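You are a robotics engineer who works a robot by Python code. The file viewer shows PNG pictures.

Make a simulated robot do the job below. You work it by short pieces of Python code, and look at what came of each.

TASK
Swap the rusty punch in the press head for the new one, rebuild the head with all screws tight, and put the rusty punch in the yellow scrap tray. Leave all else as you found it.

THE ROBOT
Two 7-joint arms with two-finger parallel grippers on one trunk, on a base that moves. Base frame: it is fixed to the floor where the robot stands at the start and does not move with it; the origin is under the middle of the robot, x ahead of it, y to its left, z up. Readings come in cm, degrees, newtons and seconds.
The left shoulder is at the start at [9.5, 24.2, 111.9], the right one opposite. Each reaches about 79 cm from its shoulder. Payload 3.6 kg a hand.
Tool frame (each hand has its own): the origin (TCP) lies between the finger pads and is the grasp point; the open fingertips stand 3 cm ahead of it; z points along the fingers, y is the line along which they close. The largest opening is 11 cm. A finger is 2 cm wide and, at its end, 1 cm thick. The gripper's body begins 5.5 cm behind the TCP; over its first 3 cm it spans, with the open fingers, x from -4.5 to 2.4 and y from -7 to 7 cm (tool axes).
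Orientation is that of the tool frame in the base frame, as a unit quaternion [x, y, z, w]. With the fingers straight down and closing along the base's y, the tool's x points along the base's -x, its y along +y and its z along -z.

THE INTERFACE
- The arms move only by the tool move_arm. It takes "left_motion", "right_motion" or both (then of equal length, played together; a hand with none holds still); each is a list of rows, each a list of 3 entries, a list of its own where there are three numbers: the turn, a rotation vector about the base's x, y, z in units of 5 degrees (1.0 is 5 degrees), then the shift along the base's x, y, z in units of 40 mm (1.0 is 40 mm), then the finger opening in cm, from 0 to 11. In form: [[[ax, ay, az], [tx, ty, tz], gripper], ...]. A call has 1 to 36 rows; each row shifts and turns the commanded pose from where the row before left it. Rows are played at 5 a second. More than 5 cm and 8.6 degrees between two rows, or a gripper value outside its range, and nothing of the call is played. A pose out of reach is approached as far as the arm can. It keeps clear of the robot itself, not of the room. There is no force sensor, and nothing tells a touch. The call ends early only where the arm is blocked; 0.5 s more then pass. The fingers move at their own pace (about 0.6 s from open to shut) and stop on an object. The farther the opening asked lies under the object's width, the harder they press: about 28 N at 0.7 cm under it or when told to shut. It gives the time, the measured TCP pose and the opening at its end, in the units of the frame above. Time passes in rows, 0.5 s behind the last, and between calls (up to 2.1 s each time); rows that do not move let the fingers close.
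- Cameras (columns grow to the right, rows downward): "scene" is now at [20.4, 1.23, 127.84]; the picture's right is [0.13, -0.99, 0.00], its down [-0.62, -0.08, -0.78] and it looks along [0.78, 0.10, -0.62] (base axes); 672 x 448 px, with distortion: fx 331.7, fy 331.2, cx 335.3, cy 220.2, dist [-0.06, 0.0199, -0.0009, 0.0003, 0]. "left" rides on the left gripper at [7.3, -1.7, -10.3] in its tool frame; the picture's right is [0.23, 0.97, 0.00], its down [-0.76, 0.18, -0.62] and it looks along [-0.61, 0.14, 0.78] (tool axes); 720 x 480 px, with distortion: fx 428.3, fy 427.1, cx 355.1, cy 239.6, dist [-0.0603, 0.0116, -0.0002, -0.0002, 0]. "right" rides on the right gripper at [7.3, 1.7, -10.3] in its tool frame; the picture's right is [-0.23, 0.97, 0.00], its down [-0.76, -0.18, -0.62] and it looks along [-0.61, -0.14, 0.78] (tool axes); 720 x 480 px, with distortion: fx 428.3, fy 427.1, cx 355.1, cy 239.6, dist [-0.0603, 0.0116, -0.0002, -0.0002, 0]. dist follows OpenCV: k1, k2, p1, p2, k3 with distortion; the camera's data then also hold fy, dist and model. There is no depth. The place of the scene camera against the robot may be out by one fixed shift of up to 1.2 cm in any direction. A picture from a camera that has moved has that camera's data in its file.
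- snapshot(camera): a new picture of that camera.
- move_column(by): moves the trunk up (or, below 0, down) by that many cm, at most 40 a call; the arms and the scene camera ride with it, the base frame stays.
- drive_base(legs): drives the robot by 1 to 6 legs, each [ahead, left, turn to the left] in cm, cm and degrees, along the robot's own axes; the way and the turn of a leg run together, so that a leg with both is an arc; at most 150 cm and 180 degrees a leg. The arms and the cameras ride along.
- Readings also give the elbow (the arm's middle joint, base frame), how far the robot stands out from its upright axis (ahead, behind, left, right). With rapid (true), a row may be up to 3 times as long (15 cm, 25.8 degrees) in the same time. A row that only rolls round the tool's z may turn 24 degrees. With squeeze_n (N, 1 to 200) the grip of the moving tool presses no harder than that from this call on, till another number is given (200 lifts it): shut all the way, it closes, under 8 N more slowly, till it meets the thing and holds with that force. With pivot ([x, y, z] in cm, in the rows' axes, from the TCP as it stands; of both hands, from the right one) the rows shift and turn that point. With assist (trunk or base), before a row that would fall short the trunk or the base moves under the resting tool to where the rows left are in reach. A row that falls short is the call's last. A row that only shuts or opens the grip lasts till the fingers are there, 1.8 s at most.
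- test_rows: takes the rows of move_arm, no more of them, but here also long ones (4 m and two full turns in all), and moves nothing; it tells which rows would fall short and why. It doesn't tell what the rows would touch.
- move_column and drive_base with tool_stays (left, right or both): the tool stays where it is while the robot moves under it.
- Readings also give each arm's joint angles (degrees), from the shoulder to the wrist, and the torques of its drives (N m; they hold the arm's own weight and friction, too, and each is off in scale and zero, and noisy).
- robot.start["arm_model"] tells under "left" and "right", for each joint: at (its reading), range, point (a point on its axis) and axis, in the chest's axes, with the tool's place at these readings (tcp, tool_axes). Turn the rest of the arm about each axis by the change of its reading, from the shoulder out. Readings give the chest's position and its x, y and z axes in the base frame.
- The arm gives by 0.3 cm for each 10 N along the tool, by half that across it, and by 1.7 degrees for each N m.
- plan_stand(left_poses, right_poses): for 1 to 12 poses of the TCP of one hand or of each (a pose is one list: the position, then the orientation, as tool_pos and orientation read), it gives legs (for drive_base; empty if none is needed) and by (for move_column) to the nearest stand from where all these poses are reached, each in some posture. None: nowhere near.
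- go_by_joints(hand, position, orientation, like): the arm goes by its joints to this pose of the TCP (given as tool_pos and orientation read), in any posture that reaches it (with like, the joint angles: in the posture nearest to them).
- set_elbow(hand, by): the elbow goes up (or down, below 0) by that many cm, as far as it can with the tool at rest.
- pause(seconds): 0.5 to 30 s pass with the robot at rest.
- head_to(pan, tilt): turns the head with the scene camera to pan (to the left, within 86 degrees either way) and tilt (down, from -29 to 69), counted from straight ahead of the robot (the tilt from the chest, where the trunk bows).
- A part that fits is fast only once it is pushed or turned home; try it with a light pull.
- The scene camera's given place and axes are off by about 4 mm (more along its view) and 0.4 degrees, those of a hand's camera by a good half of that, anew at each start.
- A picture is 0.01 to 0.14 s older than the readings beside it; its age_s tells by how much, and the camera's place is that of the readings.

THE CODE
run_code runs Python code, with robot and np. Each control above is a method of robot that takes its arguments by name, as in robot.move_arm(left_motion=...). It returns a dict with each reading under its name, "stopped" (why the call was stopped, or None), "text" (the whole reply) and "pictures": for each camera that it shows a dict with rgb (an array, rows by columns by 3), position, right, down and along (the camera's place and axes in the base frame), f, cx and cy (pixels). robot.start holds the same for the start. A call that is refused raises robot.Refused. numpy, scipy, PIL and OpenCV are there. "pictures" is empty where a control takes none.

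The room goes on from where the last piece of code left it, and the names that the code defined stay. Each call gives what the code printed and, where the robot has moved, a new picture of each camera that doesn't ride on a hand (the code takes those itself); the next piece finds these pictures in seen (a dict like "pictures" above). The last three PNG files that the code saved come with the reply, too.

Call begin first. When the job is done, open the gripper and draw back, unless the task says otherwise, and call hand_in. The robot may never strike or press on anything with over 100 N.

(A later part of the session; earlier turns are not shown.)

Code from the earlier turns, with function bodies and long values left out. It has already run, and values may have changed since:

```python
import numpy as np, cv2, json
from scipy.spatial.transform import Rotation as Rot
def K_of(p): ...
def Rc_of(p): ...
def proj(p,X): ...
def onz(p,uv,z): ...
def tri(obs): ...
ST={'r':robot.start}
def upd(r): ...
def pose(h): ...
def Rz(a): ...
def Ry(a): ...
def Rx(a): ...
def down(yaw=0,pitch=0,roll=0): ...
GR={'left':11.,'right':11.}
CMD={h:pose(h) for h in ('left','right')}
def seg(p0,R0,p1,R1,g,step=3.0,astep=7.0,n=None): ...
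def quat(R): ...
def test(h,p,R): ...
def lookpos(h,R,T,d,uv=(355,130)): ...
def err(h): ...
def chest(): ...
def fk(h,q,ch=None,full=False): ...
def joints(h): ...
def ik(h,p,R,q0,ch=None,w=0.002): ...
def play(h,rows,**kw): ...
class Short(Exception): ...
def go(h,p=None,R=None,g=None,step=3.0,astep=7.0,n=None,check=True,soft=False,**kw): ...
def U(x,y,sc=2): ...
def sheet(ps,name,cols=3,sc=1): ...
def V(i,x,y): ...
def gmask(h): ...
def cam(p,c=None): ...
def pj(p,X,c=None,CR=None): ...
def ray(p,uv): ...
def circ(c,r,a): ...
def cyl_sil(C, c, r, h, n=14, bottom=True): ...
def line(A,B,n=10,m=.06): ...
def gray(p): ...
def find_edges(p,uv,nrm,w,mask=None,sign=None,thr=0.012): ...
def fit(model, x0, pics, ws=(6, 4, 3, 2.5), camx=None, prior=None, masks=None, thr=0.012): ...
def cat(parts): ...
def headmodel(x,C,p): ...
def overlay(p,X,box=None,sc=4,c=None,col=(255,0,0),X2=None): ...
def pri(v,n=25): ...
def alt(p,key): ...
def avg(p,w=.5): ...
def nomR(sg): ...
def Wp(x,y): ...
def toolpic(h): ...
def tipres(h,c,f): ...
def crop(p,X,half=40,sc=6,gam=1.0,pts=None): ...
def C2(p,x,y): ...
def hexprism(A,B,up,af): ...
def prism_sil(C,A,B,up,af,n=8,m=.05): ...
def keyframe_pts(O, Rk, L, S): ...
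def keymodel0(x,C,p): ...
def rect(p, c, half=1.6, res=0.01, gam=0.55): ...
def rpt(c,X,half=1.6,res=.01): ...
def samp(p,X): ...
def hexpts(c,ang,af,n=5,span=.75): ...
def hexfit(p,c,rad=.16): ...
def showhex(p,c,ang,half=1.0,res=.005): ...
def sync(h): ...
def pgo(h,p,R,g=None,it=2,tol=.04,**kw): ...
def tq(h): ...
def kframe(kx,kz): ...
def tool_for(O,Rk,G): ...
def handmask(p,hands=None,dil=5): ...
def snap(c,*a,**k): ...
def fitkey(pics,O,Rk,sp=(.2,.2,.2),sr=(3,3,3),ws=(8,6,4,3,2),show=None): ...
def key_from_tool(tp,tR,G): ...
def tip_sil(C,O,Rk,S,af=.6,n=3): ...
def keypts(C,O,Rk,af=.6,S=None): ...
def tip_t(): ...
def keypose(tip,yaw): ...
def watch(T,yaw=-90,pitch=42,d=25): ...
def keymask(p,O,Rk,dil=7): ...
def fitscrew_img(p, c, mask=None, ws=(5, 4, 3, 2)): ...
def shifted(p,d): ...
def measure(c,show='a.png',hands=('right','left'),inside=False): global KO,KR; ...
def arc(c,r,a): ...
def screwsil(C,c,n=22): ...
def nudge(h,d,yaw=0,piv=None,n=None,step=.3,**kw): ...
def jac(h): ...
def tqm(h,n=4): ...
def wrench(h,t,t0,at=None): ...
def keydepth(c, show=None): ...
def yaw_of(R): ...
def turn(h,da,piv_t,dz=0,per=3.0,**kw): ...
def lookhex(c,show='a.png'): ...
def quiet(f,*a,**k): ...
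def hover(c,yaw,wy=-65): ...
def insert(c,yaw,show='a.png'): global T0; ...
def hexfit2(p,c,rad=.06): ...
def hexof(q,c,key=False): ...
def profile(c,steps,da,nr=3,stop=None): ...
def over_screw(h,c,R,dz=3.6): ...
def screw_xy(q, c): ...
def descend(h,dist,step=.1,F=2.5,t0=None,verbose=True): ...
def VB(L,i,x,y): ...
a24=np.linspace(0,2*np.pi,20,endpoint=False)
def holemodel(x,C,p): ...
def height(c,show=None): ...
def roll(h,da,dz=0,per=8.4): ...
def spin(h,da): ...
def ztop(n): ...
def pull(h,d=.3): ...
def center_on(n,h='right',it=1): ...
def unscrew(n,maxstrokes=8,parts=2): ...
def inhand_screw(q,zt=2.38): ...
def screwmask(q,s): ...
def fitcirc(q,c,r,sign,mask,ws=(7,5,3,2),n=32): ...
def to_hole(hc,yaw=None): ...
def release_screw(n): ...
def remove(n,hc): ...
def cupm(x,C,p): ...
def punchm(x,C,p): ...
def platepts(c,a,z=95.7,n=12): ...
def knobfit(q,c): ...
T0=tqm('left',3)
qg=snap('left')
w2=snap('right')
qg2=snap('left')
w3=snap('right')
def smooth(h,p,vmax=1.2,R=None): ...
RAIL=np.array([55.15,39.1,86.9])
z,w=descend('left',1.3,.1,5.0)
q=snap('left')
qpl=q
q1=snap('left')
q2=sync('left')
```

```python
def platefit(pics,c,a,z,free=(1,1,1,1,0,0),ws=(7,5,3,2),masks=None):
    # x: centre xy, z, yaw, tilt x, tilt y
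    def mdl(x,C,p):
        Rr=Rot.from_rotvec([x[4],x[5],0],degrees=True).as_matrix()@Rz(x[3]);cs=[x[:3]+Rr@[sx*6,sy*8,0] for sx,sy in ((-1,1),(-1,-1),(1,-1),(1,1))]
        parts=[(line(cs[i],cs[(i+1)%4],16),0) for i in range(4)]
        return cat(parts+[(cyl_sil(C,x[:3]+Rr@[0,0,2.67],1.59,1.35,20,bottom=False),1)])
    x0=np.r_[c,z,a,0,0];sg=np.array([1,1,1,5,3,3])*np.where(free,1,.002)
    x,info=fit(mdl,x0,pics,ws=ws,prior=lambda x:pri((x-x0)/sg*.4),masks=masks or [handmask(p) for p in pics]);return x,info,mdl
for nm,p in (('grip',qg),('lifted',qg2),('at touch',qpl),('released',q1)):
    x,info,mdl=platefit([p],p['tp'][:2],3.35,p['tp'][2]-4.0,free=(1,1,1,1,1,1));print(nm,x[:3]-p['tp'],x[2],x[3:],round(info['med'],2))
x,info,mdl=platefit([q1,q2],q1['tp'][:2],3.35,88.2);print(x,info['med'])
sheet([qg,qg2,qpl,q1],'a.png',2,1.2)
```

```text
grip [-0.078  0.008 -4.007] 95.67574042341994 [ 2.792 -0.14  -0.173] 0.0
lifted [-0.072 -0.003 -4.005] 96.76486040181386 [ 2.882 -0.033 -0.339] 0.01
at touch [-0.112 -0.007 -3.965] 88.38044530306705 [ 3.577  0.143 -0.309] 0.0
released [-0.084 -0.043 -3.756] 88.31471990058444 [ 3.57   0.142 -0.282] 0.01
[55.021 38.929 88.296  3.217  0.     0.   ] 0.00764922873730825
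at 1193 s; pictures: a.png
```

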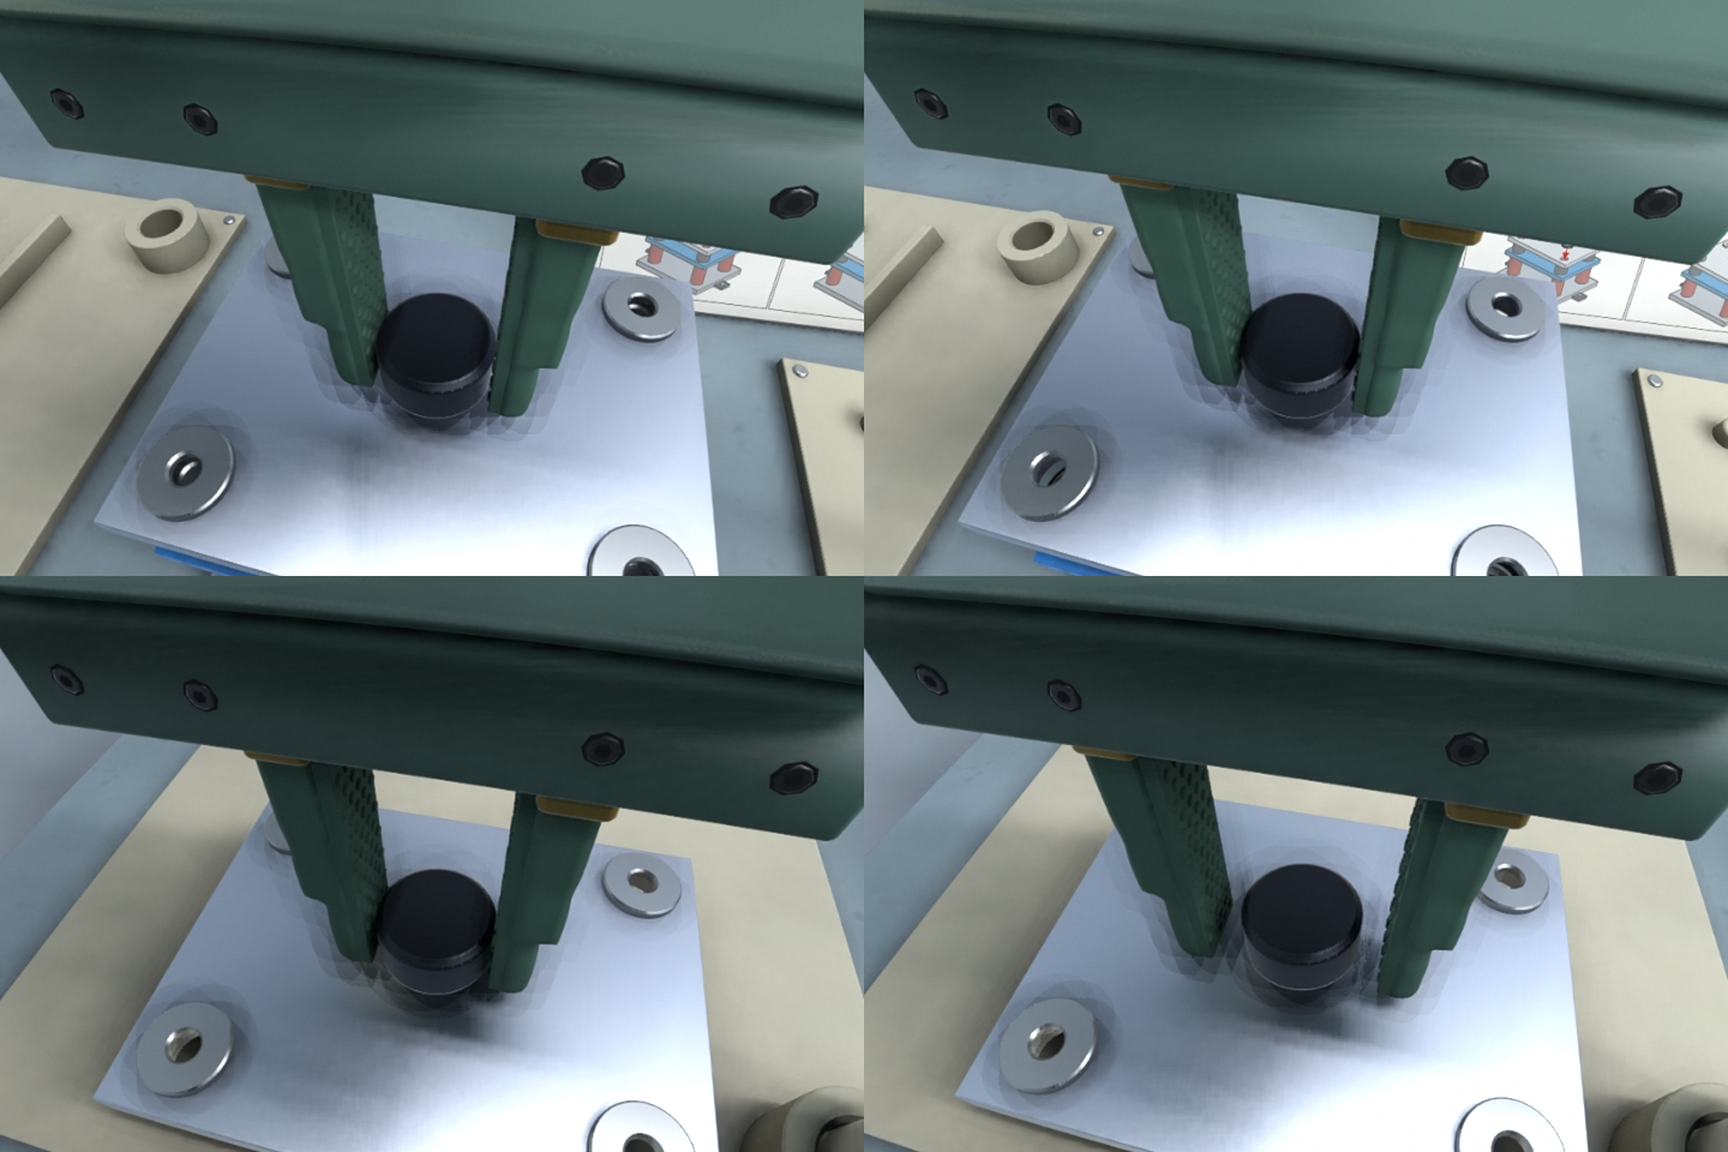

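```python
go('left',[54,38,108]);w4=snap('right')
go('right',[60,-12,108],down(-285,10))
OV=[w4]
for yaw,pt in [(-266,0),(-176,0),(-86,0),(4,0),(4,25)]:
    R=down(yaw,pt);p=lookpos('right',R,[66.4,7.8,94.5],23+pt/8,(355,130));go('right',p,R,astep=8.4);OV.append(sync('right'));print(p)
sheet(OV,'a.png',2)
r=upd(robot.head_to(pan=8,tilt=45))
```

```text
[ 66.117   5.955 105.172]
[ 68.245   7.517 105.172]
[ 66.683   9.645 105.172]
[ 64.555   8.083 105.172]
[ 57.878   7.91  105.46 ]
at 1210 s; pictures: scene, a.png
```

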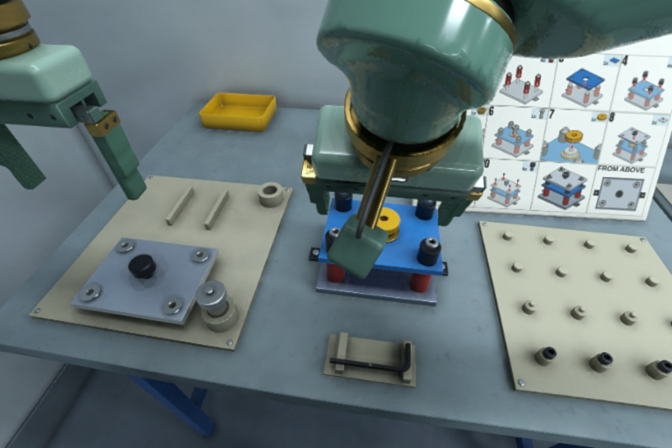

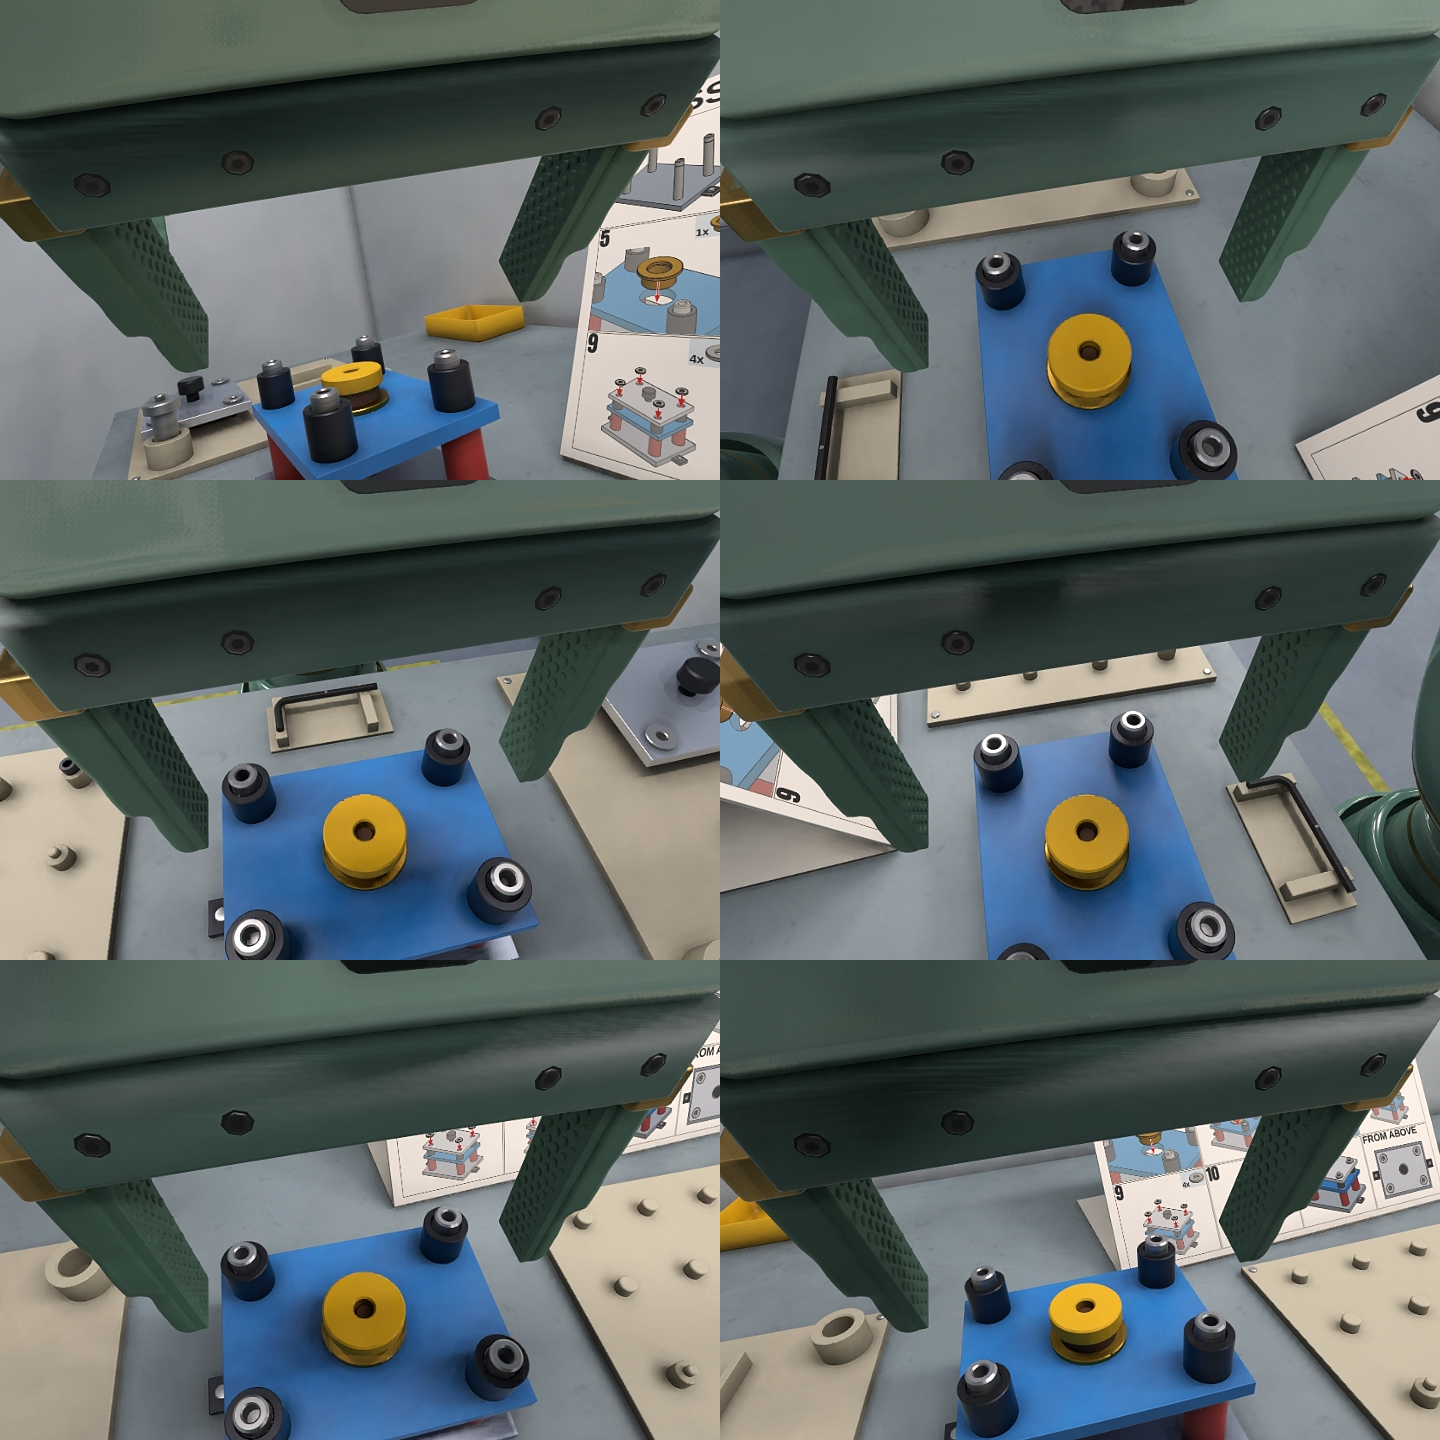

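```python
print(tri([VB(OV,0,351,370),VB(OV,1,1089,351),VB(OV,2,365,831),VB(OV,3,1086,830),VB(OV,4,365,1308),VB(OV,5,1085,1305)]))
def discm(x,C,p): return cat([(cyl_sil(C,x[:3],x[3],x[4],24),0),(arc(x[:3],x[5],a24),1)])
xd,info=fit(discm,[66.45,7.78,94.6,2.15,.9,.55],OV,ws=(5,4,3,2));print('disc',xd,info['med'])
print('blue corners',tri([VB(OV,0,499,402),VB(OV,4,472,1226),VB(OV,3,974,747)]),tri([VB(OV,0,331,474),VB(OV,4,537,1384),VB(OV,5,1255,1376)]))
print('posts',tri([VB(OV,0,324,391),VB(OV,3,1133,718),VB(OV,4,506,1354),VB(OV,2,242,775)]),tri([VB(OV,0,446,352),VB(OV,3,994,742),VB(OV,4,448,1216),VB(OV,2,252,934)]))
def bluem(x,C,p):
    Rr=Rz(x[3]);cs=[x[:3]+Rr@[sx*x[4],sy*x[5],0] for sx,sy in ((-1,1),(-1,-1),(1,-1),(1,1))];return cat([(line(cs[i],cs[(i+1)%4],12,.25),0) for i in range(4)])
xb,info=fit(bluem,[66.45,7.78,92.4,3.35,6,8],OV,ws=(5,4,3,2));print('blue',xb,info['med'])
sheet([crop(p,xd[:3]-[0,0,1],50,7,.7,discm(xd,cam(p)[0],p)[0]) for p in (OV[0],OV[5])],'a.png',2)
```

```text
(array([66.473,  7.729, 94.584]), [0.058, 0.076, 0.065, 0.1, 0.05, 0.048])
disc [66.426  7.75  94.575  2.195  0.949  0.568] 0.36407034059502663
blue corners (array([72.621, -0.469, 92.224]), [0.172, 0.394, 0.323]) (array([61.567, -0.865, 92.056]), [0.138, 0.18, 0.282])
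posts (array([62.638,  1.496, 95.582]), [0.01, 0.033, 0.009, 0.024]) (array([71.02 ,  2.008, 95.581]), [0.05, 0.064, 0.033, 0.094])
blue [66.466  7.765 92.035  3.098  6.081  8.047] 0.2804894913056508
at 1210 s; pictures: a.png
```

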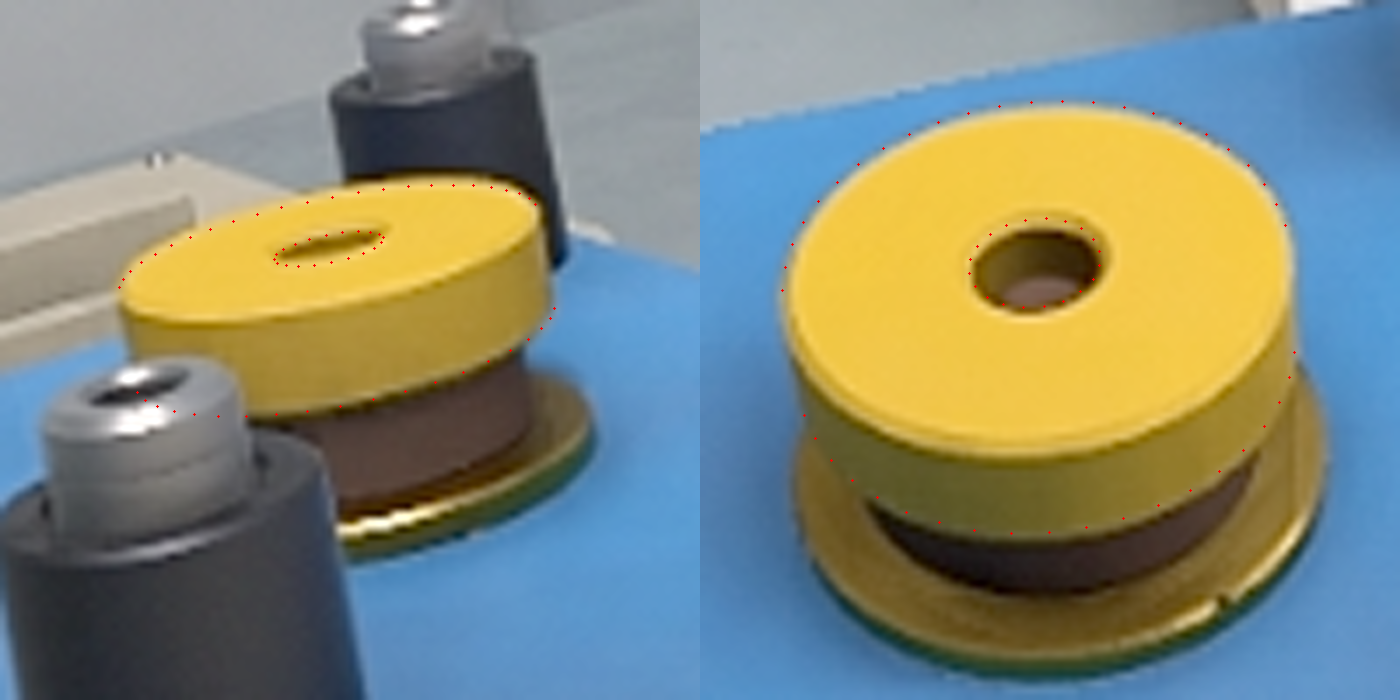

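```python
DC=np.array([66.44,7.76,94.6]);R=down(3.4)
go('right',[62,7.8,106],R,g=6.2);q=pgo('right',np.r_[DC[:2],99.3],R,it=1)
def discfit(q,c,mask=None):
    x,info=fit(lambda x,C,p:cat([(cyl_sil(C,c+[x[0],x[1],0],2.19,.95,28),0),(arc(c+[x[0],x[1],-.04],.55,a24),1)]),[0,0],[q],ws=(7,5,3,2),masks=[handmask(q)]);return c+[x[0],x[1],0]
d=discfit(q,DC);print(d-DC,q['tp']-DC);CMD['right']=(q['tp'],q['tR'])
go('right',np.r_[d[:2],96.3],R,g=5.6,step=.8,check=False);q=snap('right');d=discfit(q,DC);print(d-q['tp']);nudge('right',np.r_[(d-q['tp'])[:2],0],n=1)
T0=tqm('right',2);go('right',g=0,n=1,squeeze_n=15);print(ST['r']['right_width']);qd0=snap('right');DGRIP=(qd0['tp'],qd0['tR'])
nudge('right',[0,0,.9],step=.1);print(wrench('right',tqm('right',2),T0));nudge('right',[0,0,3],step=.5);qd1=snap('right')
sheet([crop(p,DC,130,3,.8) for p in (qd0,qd1)],'a.png',2)
```

```text
[-0.081 -0.001  0.   ] [-0.129 -0.044  4.635]
[ 0.064 -0.038 -1.83 ]
4.32
[ 0.295 -0.153  0.161  0.04   0.074  0.015]
at 1225 s; pictures: scene, a.png
```

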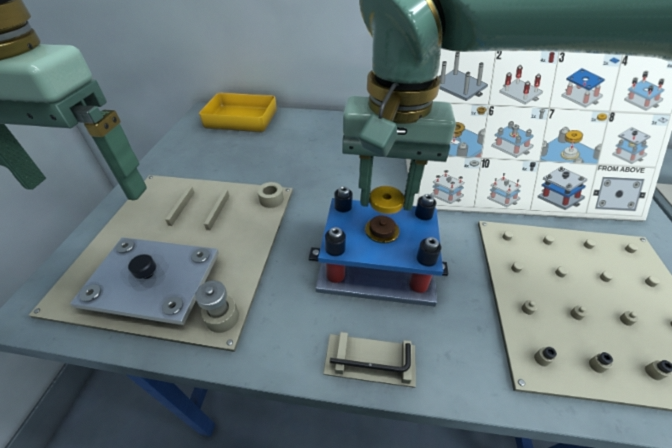

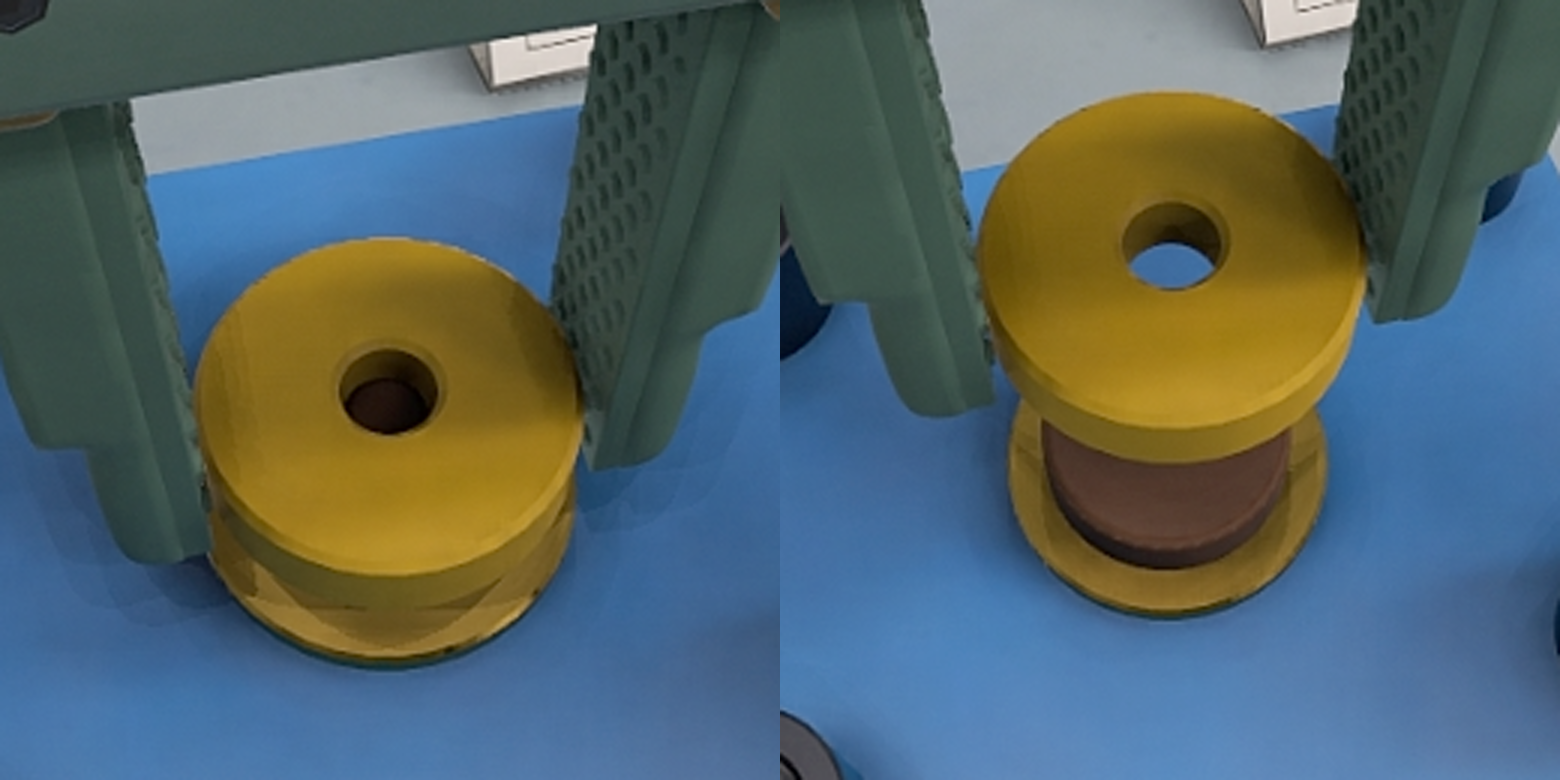

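```python
smooth('right',[66.4,7.8,105],2);smooth('right',[58,-21,105],2.5,R=down(-10))
R=down(3.4);PH=np.array([66.44,7.76,93.6])
go('left',[62,20,108],R,g=5.2);go('left',[66.4,7.8,105],R);q=pgo('left',np.r_[PH[:2],98.6],R,it=1)
def punchsil(C,c): return cat([(cyl_sil(C,c-[0,0,.05],1.7,.92,28),0),(cyl_sil(C,c+[0,0,.45],.43,.42,12),0)])
def punchfit(q,c,ws=(7,5,3,2)):
    x,info=fit(lambda x,C,p:punchsil(C,c+[x[0],x[1],0]),[0,0],[q],ws=ws,masks=[handmask(q)]);return c+[x[0],x[1],0]
d=punchfit(q,PH);print(d-PH,q['tp']-PH);CMD['left']=(q['tp'],q['tR']);A=[crop(q,PH,90,4,.7,punchsil(cam(q)[0],d)[0])]
go('left',np.r_[d[:2],95.85],R,g=5.0,step=.8,check=False);q=snap('left');d=punchfit(q,PH);print(d-q['tp']);nudge('left',np.r_[(d-q['tp'])[:2],0],n=1)
A+=[crop(q,PH,90,4,.7,punchsil(cam(q)[0],d)[0])];sheet(A,'a.png',2)
```

```text
[0.142 0.028 0.   ] [-0.028  0.018  4.973]
[ 0.01  -0.019 -2.338]
at 1238 s; pictures: scene, a.png
```

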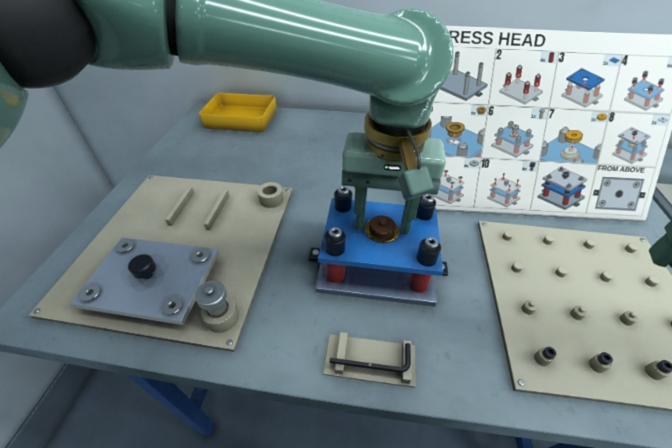

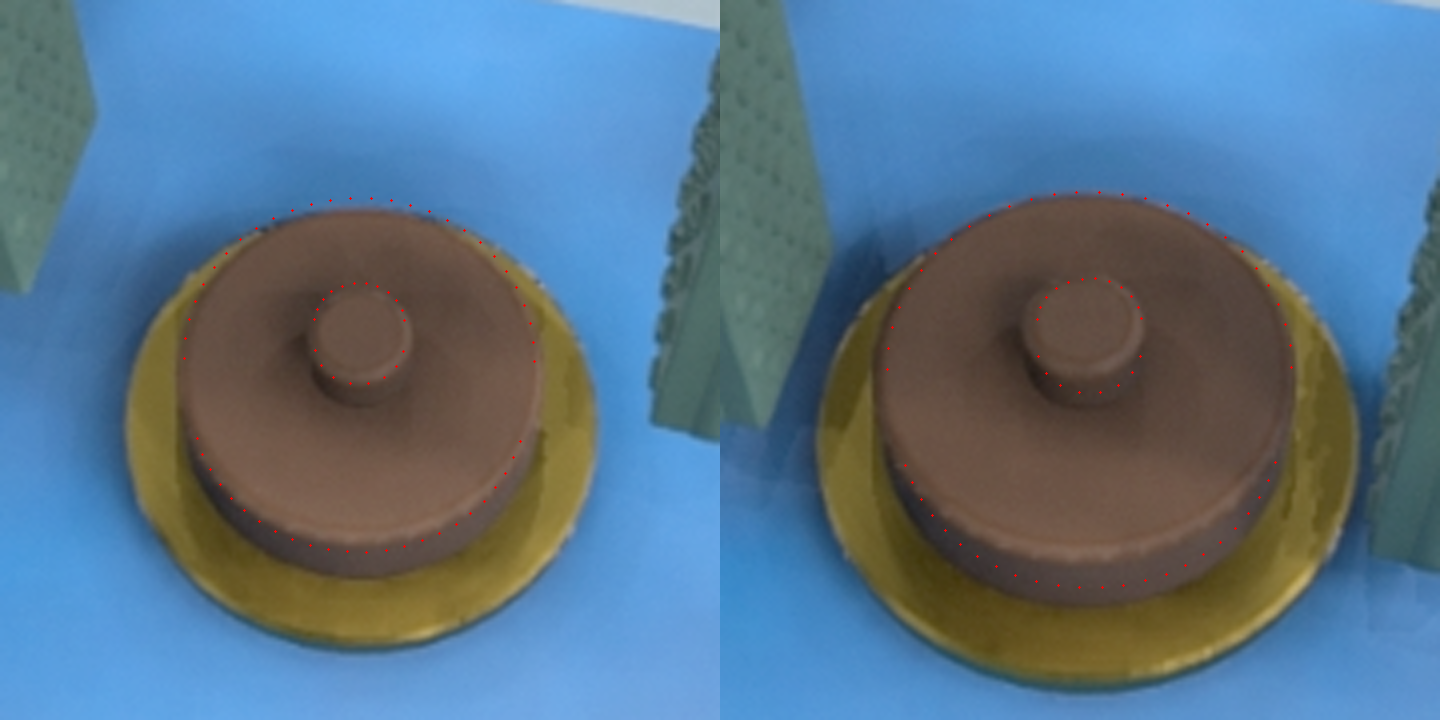

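```python
q=snap('left')
def pm(x,C,p): c=PH+[x[0],x[1],0];return cat([(cyl_sil(C,c-[0,0,.05],x[2],x[3],28),0),(cyl_sil(C,c+[0,0,.45],x[4],.42,12),0)])
x,info=fit(pm,[0,0,1.77,1.0,.49],[q],ws=(6,4,3,2),masks=[handmask(q)]);print(x,info['med'])
PR_,PT_,PS_=x[2:5]
def punchsil(C,c): return cat([(cyl_sil(C,c-[0,0,.05],PR_,PT_,28),0),(cyl_sil(C,c+[0,0,.45],PS_,.42,12),0)])
d=PH+[x[0],x[1],0];print(d-q['tp']);nudge('left',np.r_[(d-q['tp'])[:2],0],n=1)
T0=tqm('left',2);go('left',g=0,n=1,squeeze_n=200);print(ST['r']['left_width'],wrench('left',tqm('left',2),T0));qp0=snap('left')
for i in range(3):
    nudge('left',[0,0,.4],step=.1);print(wrench('left',tqm('left',2),T0))
qp1=snap('left')
sheet([crop(p,PH,100,4,.7) for p in (qp0,qp1)],'a.png',2)
```

```text
[-0.036 -0.046  1.787  0.898  0.489] 0.14665496866034858
[-0.109 -0.006 -2.343]
3.54 [-1.507  2.069 -1.897 -0.165 -0.105 -0.053]
[-0.591  0.626  2.424 -0.077 -0.103  0.015]
[-0.969  0.643  2.756 -0.144 -0.196 -0.009]
[-1.104  1.233  2.143 -0.265 -0.2   -0.001]
at 1250 s; pictures: scene, a.png
```

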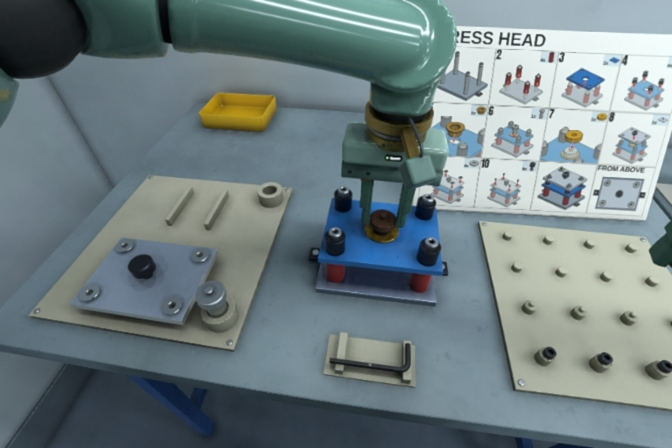

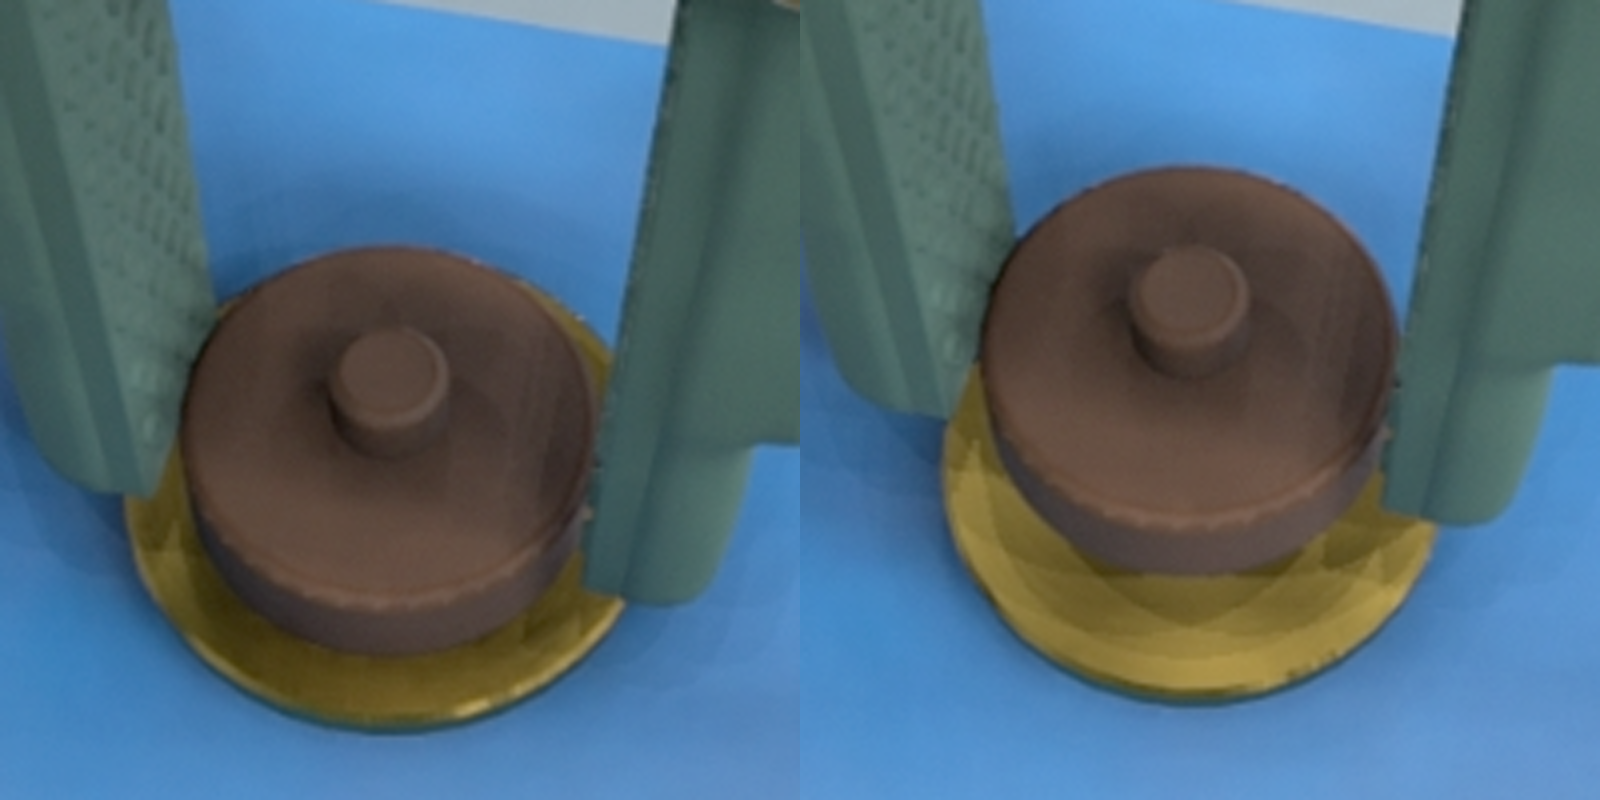

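```python
nudge('left',[0,0,4.6],step=.3);qp2=snap('left');s1=snap('scene');print(wrench('left',tqm('left',2),T0))
nudge('left',[0,0,4.5],step=.8);qp3=snap('left')
sheet([crop(p,PH,100,4,.7) for p in (qp2,qp3)]+[crop(s1,PH,50,8,.8)],'a.png',3,.8)
```

```text
[-0.346  1.43   2.294 -0.245 -0.037  0.024]
at 1257 s; pictures: scene, a.png
```

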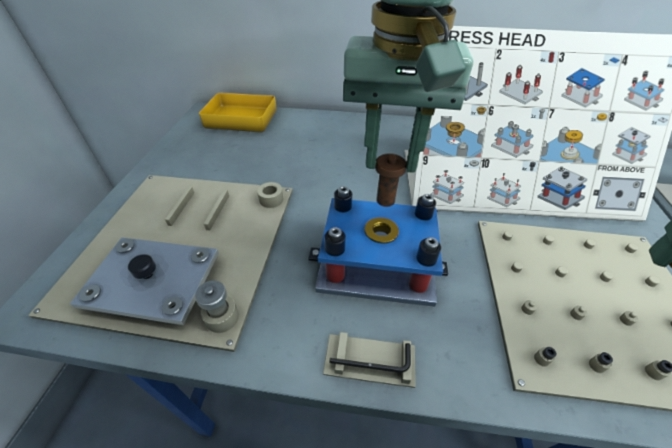

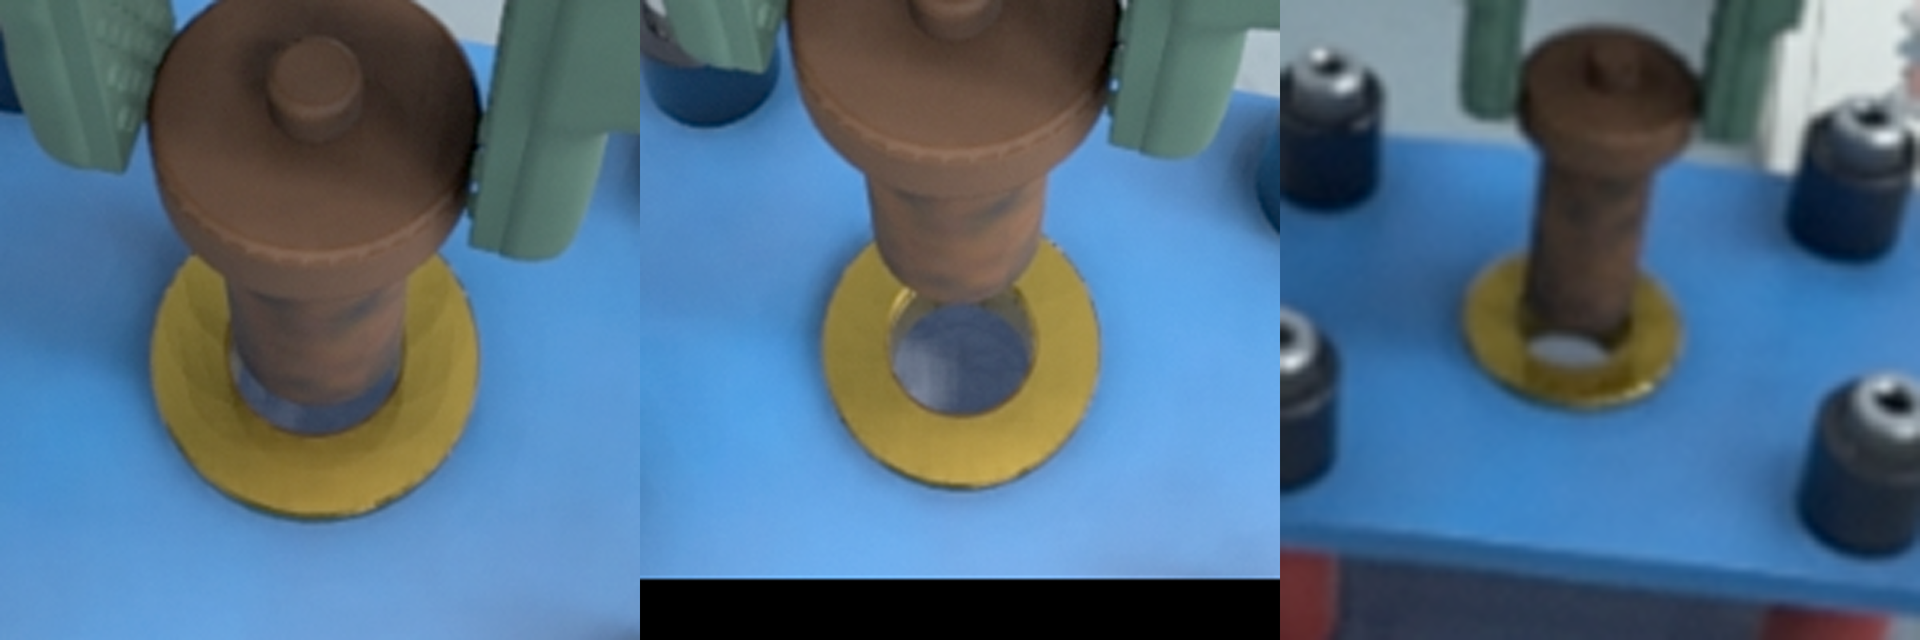

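```python
def shankfit(q,zt,show=False):
    # tip centre of the held punch, at tool depth zt
    c=q['tp']+q['tR']@[0,0,zt]
    def mdl(x,C,p):
        cc=c+[x[0],x[1],0];v=cc-C;a0=np.arctan2(v[1],v[0]);parts=[(arc(cc+[0,0,.1],x[2],a0+np.pi+np.linspace(-1.45,1.45,26)),0)]
        return cat(parts)
    x,info=fit(mdl,[0,0,1.2],[q],ws=(6,4,3,2),prior=lambda x:pri([(x[2]-1.2)/.02*.4]),masks=[handmask(q)])
    return q['tR'].T@(c+[x[0],x[1],0]-q['tp']),mdl(x,cam(q)[0],q)[0],x[2]
def punchmask(q,tip):
    m=np.zeros(q['rgb'].shape[:2],np.uint8);c=q['tp']+q['tR']@tip
    for r,z0,z1 in ((1.22,0,5.3),(1.8,5.3,6.3)):
        X=np.vstack([circ(c+[0,0,z0],r,a24),circ(c+[0,0,z1],r,a24)]);cv2.fillConvexPoly(m,cv2.convexHull(pj(q,X).round().astype(np.int32)),1)
    return cv2.dilate(m,np.ones((7,7),np.uint8))>0
tipR,X,rr=shankfit(qp3,8.6);print(tipR,rr)
def ringfit(q,c,r1,r2,mask):
    a=np.linspace(0,2*np.pi,40,endpoint=False)
    mdl=lambda x,C,p:cat([(arc(c+[x[0],x[1],0],r1,a),0),(arc(c+[x[0],x[1],0],r2,a),0)])
    x,info=fit(mdl,[0,0],[q],ws=(7,5,3,2),masks=[mask]);return c+[x[0],x[1],0],mdl(x,0,0)[0]
a40=np.linspace(0,2*np.pi,40,endpoint=False)
xbu,info=fit(lambda x,C,p:cat([(arc(np.r_[x[:2],92.6],x[2],a40),0),(arc(np.r_[x[:2],92.55],x[3],a40),0)]),[66.44,7.76,1.3,2.5],[qp3],ws=(7,5,3,2),masks=[handmask(qp3)|punchmask(qp3,tipR)]);print('bush',xbu,info['med'],qp3['tp']+qp3['tR']@tipR)
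CUP=np.array([76.3,28.32,88.12])
smooth('left',[CUP[0],CUP[1],106.2],2);smooth('left',np.r_[CUP[:2],CUP[2]+8.6+3.5],1.5)
q=snap('left');tipR,X,rr=shankfit(q,8.6);cc,X2=ringfit(q,CUP,1.3,2.19,handmask(q)|punchmask(q,tipR));print(tipR,cc-CUP,q['tp']-CUP)
sheet([crop(q,CUP+[0,0,1],80,5,.8,np.vstack([X,X2]))],'a.png',1)
```

```text
[-0.024 -0.015  8.6  ] 1.2003879750756414
bush [66.361  7.698  1.253  2.392] 0.2276929428217091 [66.437  7.781 97.679]
[-0.01  -0.017  8.6  ] [-0.032  0.092  0.   ] [-0.052  0.084 12.147]
at 1263 s; pictures: scene, a.png
```

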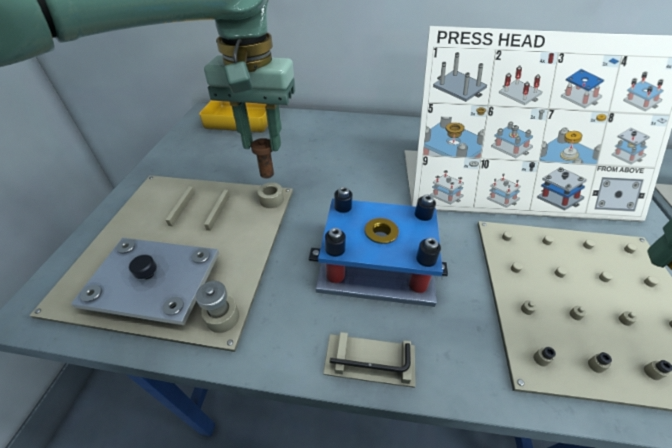

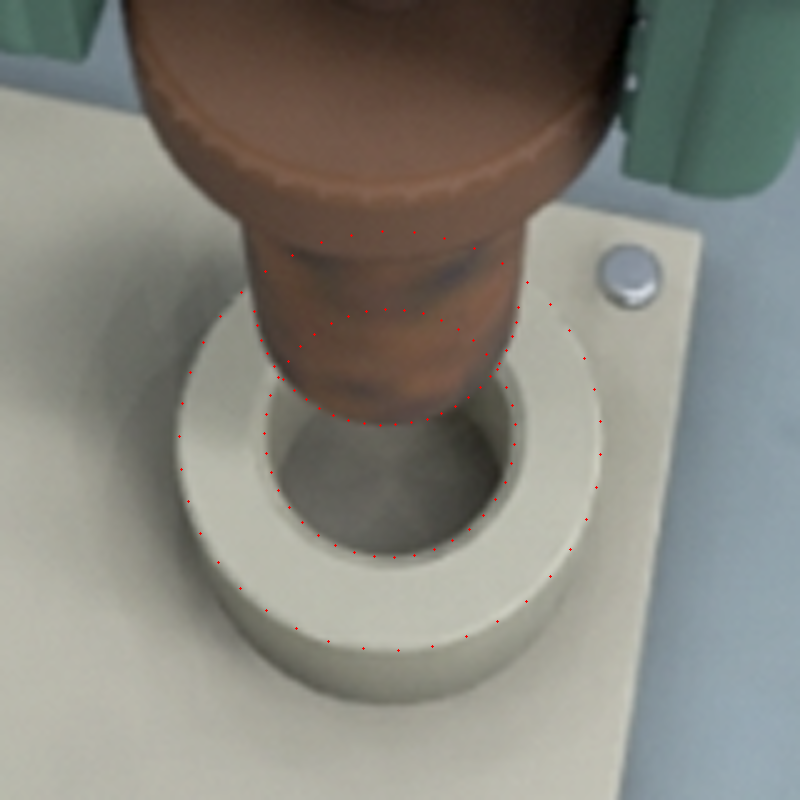

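```python
CMD['left']=(q['tp'],q['tR']);R=down(3.4);go('left',cc+[0,0,.6]-R@tipR,R,step=.8,check=False)
q=snap('left');cc,X2=ringfit(q,CUP,1.3,2.19,handmask(q)|punchmask(q,tipR));e=cc-(q['tp']+q['tR']@tipR);print(e);nudge('left',[e[0],e[1],0],n=1)
z,w=descend('left',3.8,.2,4.0);q=snap('left');print(q['tp'],q['tp'][2]-2.3)
assert q['tp'][2]-2.3<92.4
RUSTY=q['tp']+q['tR']@[0,0,2.3]
nudge('left',[0,0,.08],n=1);go('left',g=5.2,n=4);nudge('left',[0,0,4],step=1);q=snap('left');sheet([crop(q,RUSTY,100,4,.8)],'a.png',1)
go('left',np.r_[CMD['left'][0][:2],103])
```

```text
[ 0.012 -0.038 -0.55 ]
descend [(0.2, 0.5), (0.4, 0.0), (0.6, 0.4), (0.8, 0.5), (1.0, 0.1), (1.2, -0.5), (1.4, -0.1), (1.6, 0.0), (1.8, -0.5), (2.0, 0.1), (2.2, 0.4), (2.4, -0.1), (2.6, -0.1), (2.8, 0.2), (3.0, -1.3), (3.2, -5.2)] w [ 0.018  0.567 -5.224  0.102  0.299  0.021]
[76.165 28.293 94.429] 92.12930631542083
at 1288 s; pictures: scene, a.png
```

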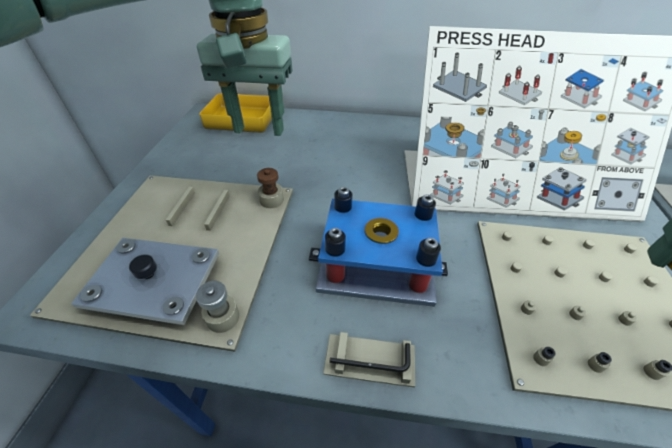

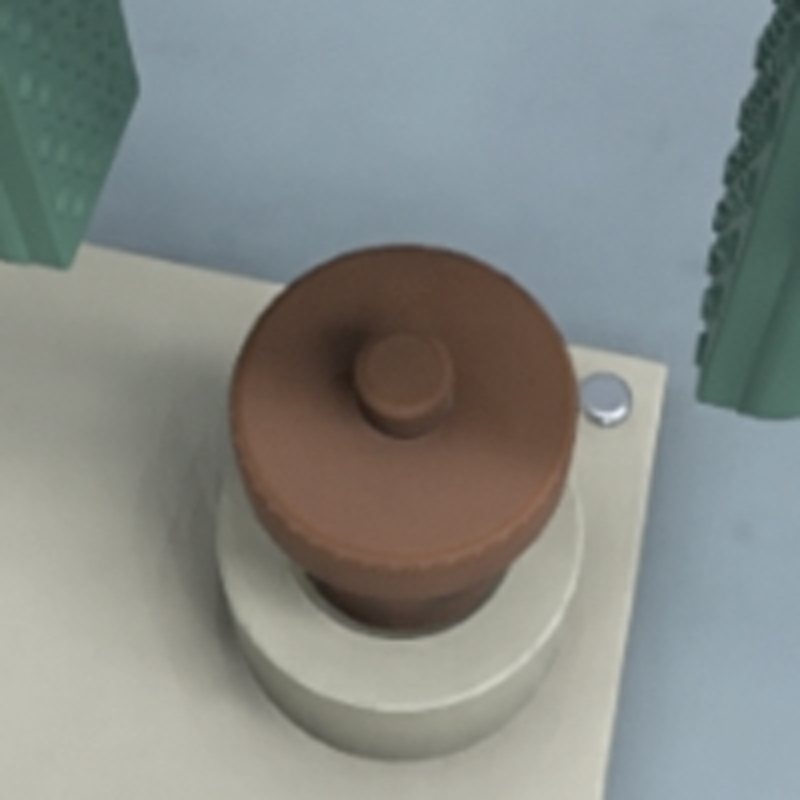

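```python
NP=np.array([52.31,26.96,91.97]);R=down(3.4)
go('left',np.r_[NP[:2],103],R,g=5.2);q=pgo('left',np.r_[NP[:2],97],R,it=1)
d=punchfit(q,NP);print(d-NP,q['tp']-NP);CMD['left']=(q['tp'],q['tR']);A=[crop(q,NP,90,4,.8,punchsil(cam(q)[0],d)[0])]
go('left',np.r_[d[:2],NP[2]+2.2],R,g=4.9,step=.8,check=False);q=snap('left');d=punchfit(q,NP);print(d-q['tp']);nudge('left',np.r_[(d-q['tp'])[:2],0],n=1)
A+=[crop(q,NP,90,4,.8,punchsil(cam(q)[0],d)[0])];sheet(A,'a.png',2)
```

```text
[-0.065 -0.063  0.   ] [-0.008 -0.099  5.041]
[-0.006 -0.065 -2.048]
at 1295 s; pictures: scene, a.png
```

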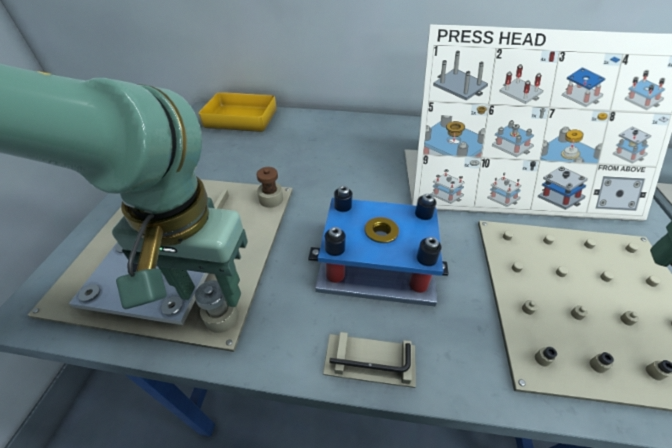

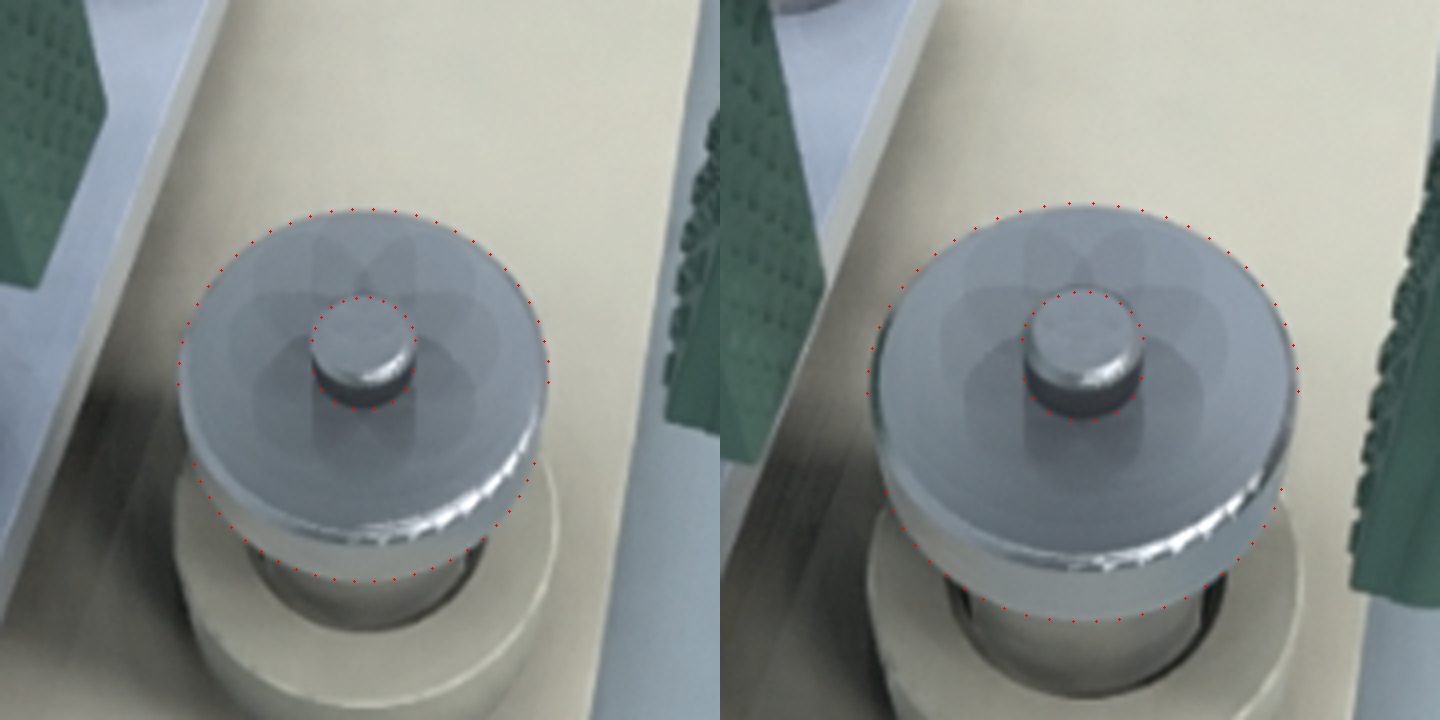

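```python
nudge('left',[0,0,.18],n=1);go('left',g=0,n=1);print(ST['r']['left_width']);qn0=snap('left')
nudge('left',[0,0,3.2],step=.3);smooth('left',np.r_[NP[:2],106.5],2)
BU=np.array([66.42,7.75,92.6])
smooth('left',np.r_[BU[:2],106.3],2);q=sync('left')
tipN,X,rr=shankfit(q,8.6);cc,X2=ringfit(q,BU,1.253,2.39,handmask(q)|punchmask(q,tipN));print(tipN,cc-BU,q['tp']-BU)
sheet([crop(q,BU+[0,0,3],100,4,.8,np.vstack([X,X2])),crop(qp3,BU+[0,0,3],100,4,.8)],'a.png',2)
```

```text
3.52
[-0.062  0.024  8.6  ] [-0.108  0.003  0.   ] [ 0.019  0.051 13.563]
at 1306 s; pictures: scene, a.png
```

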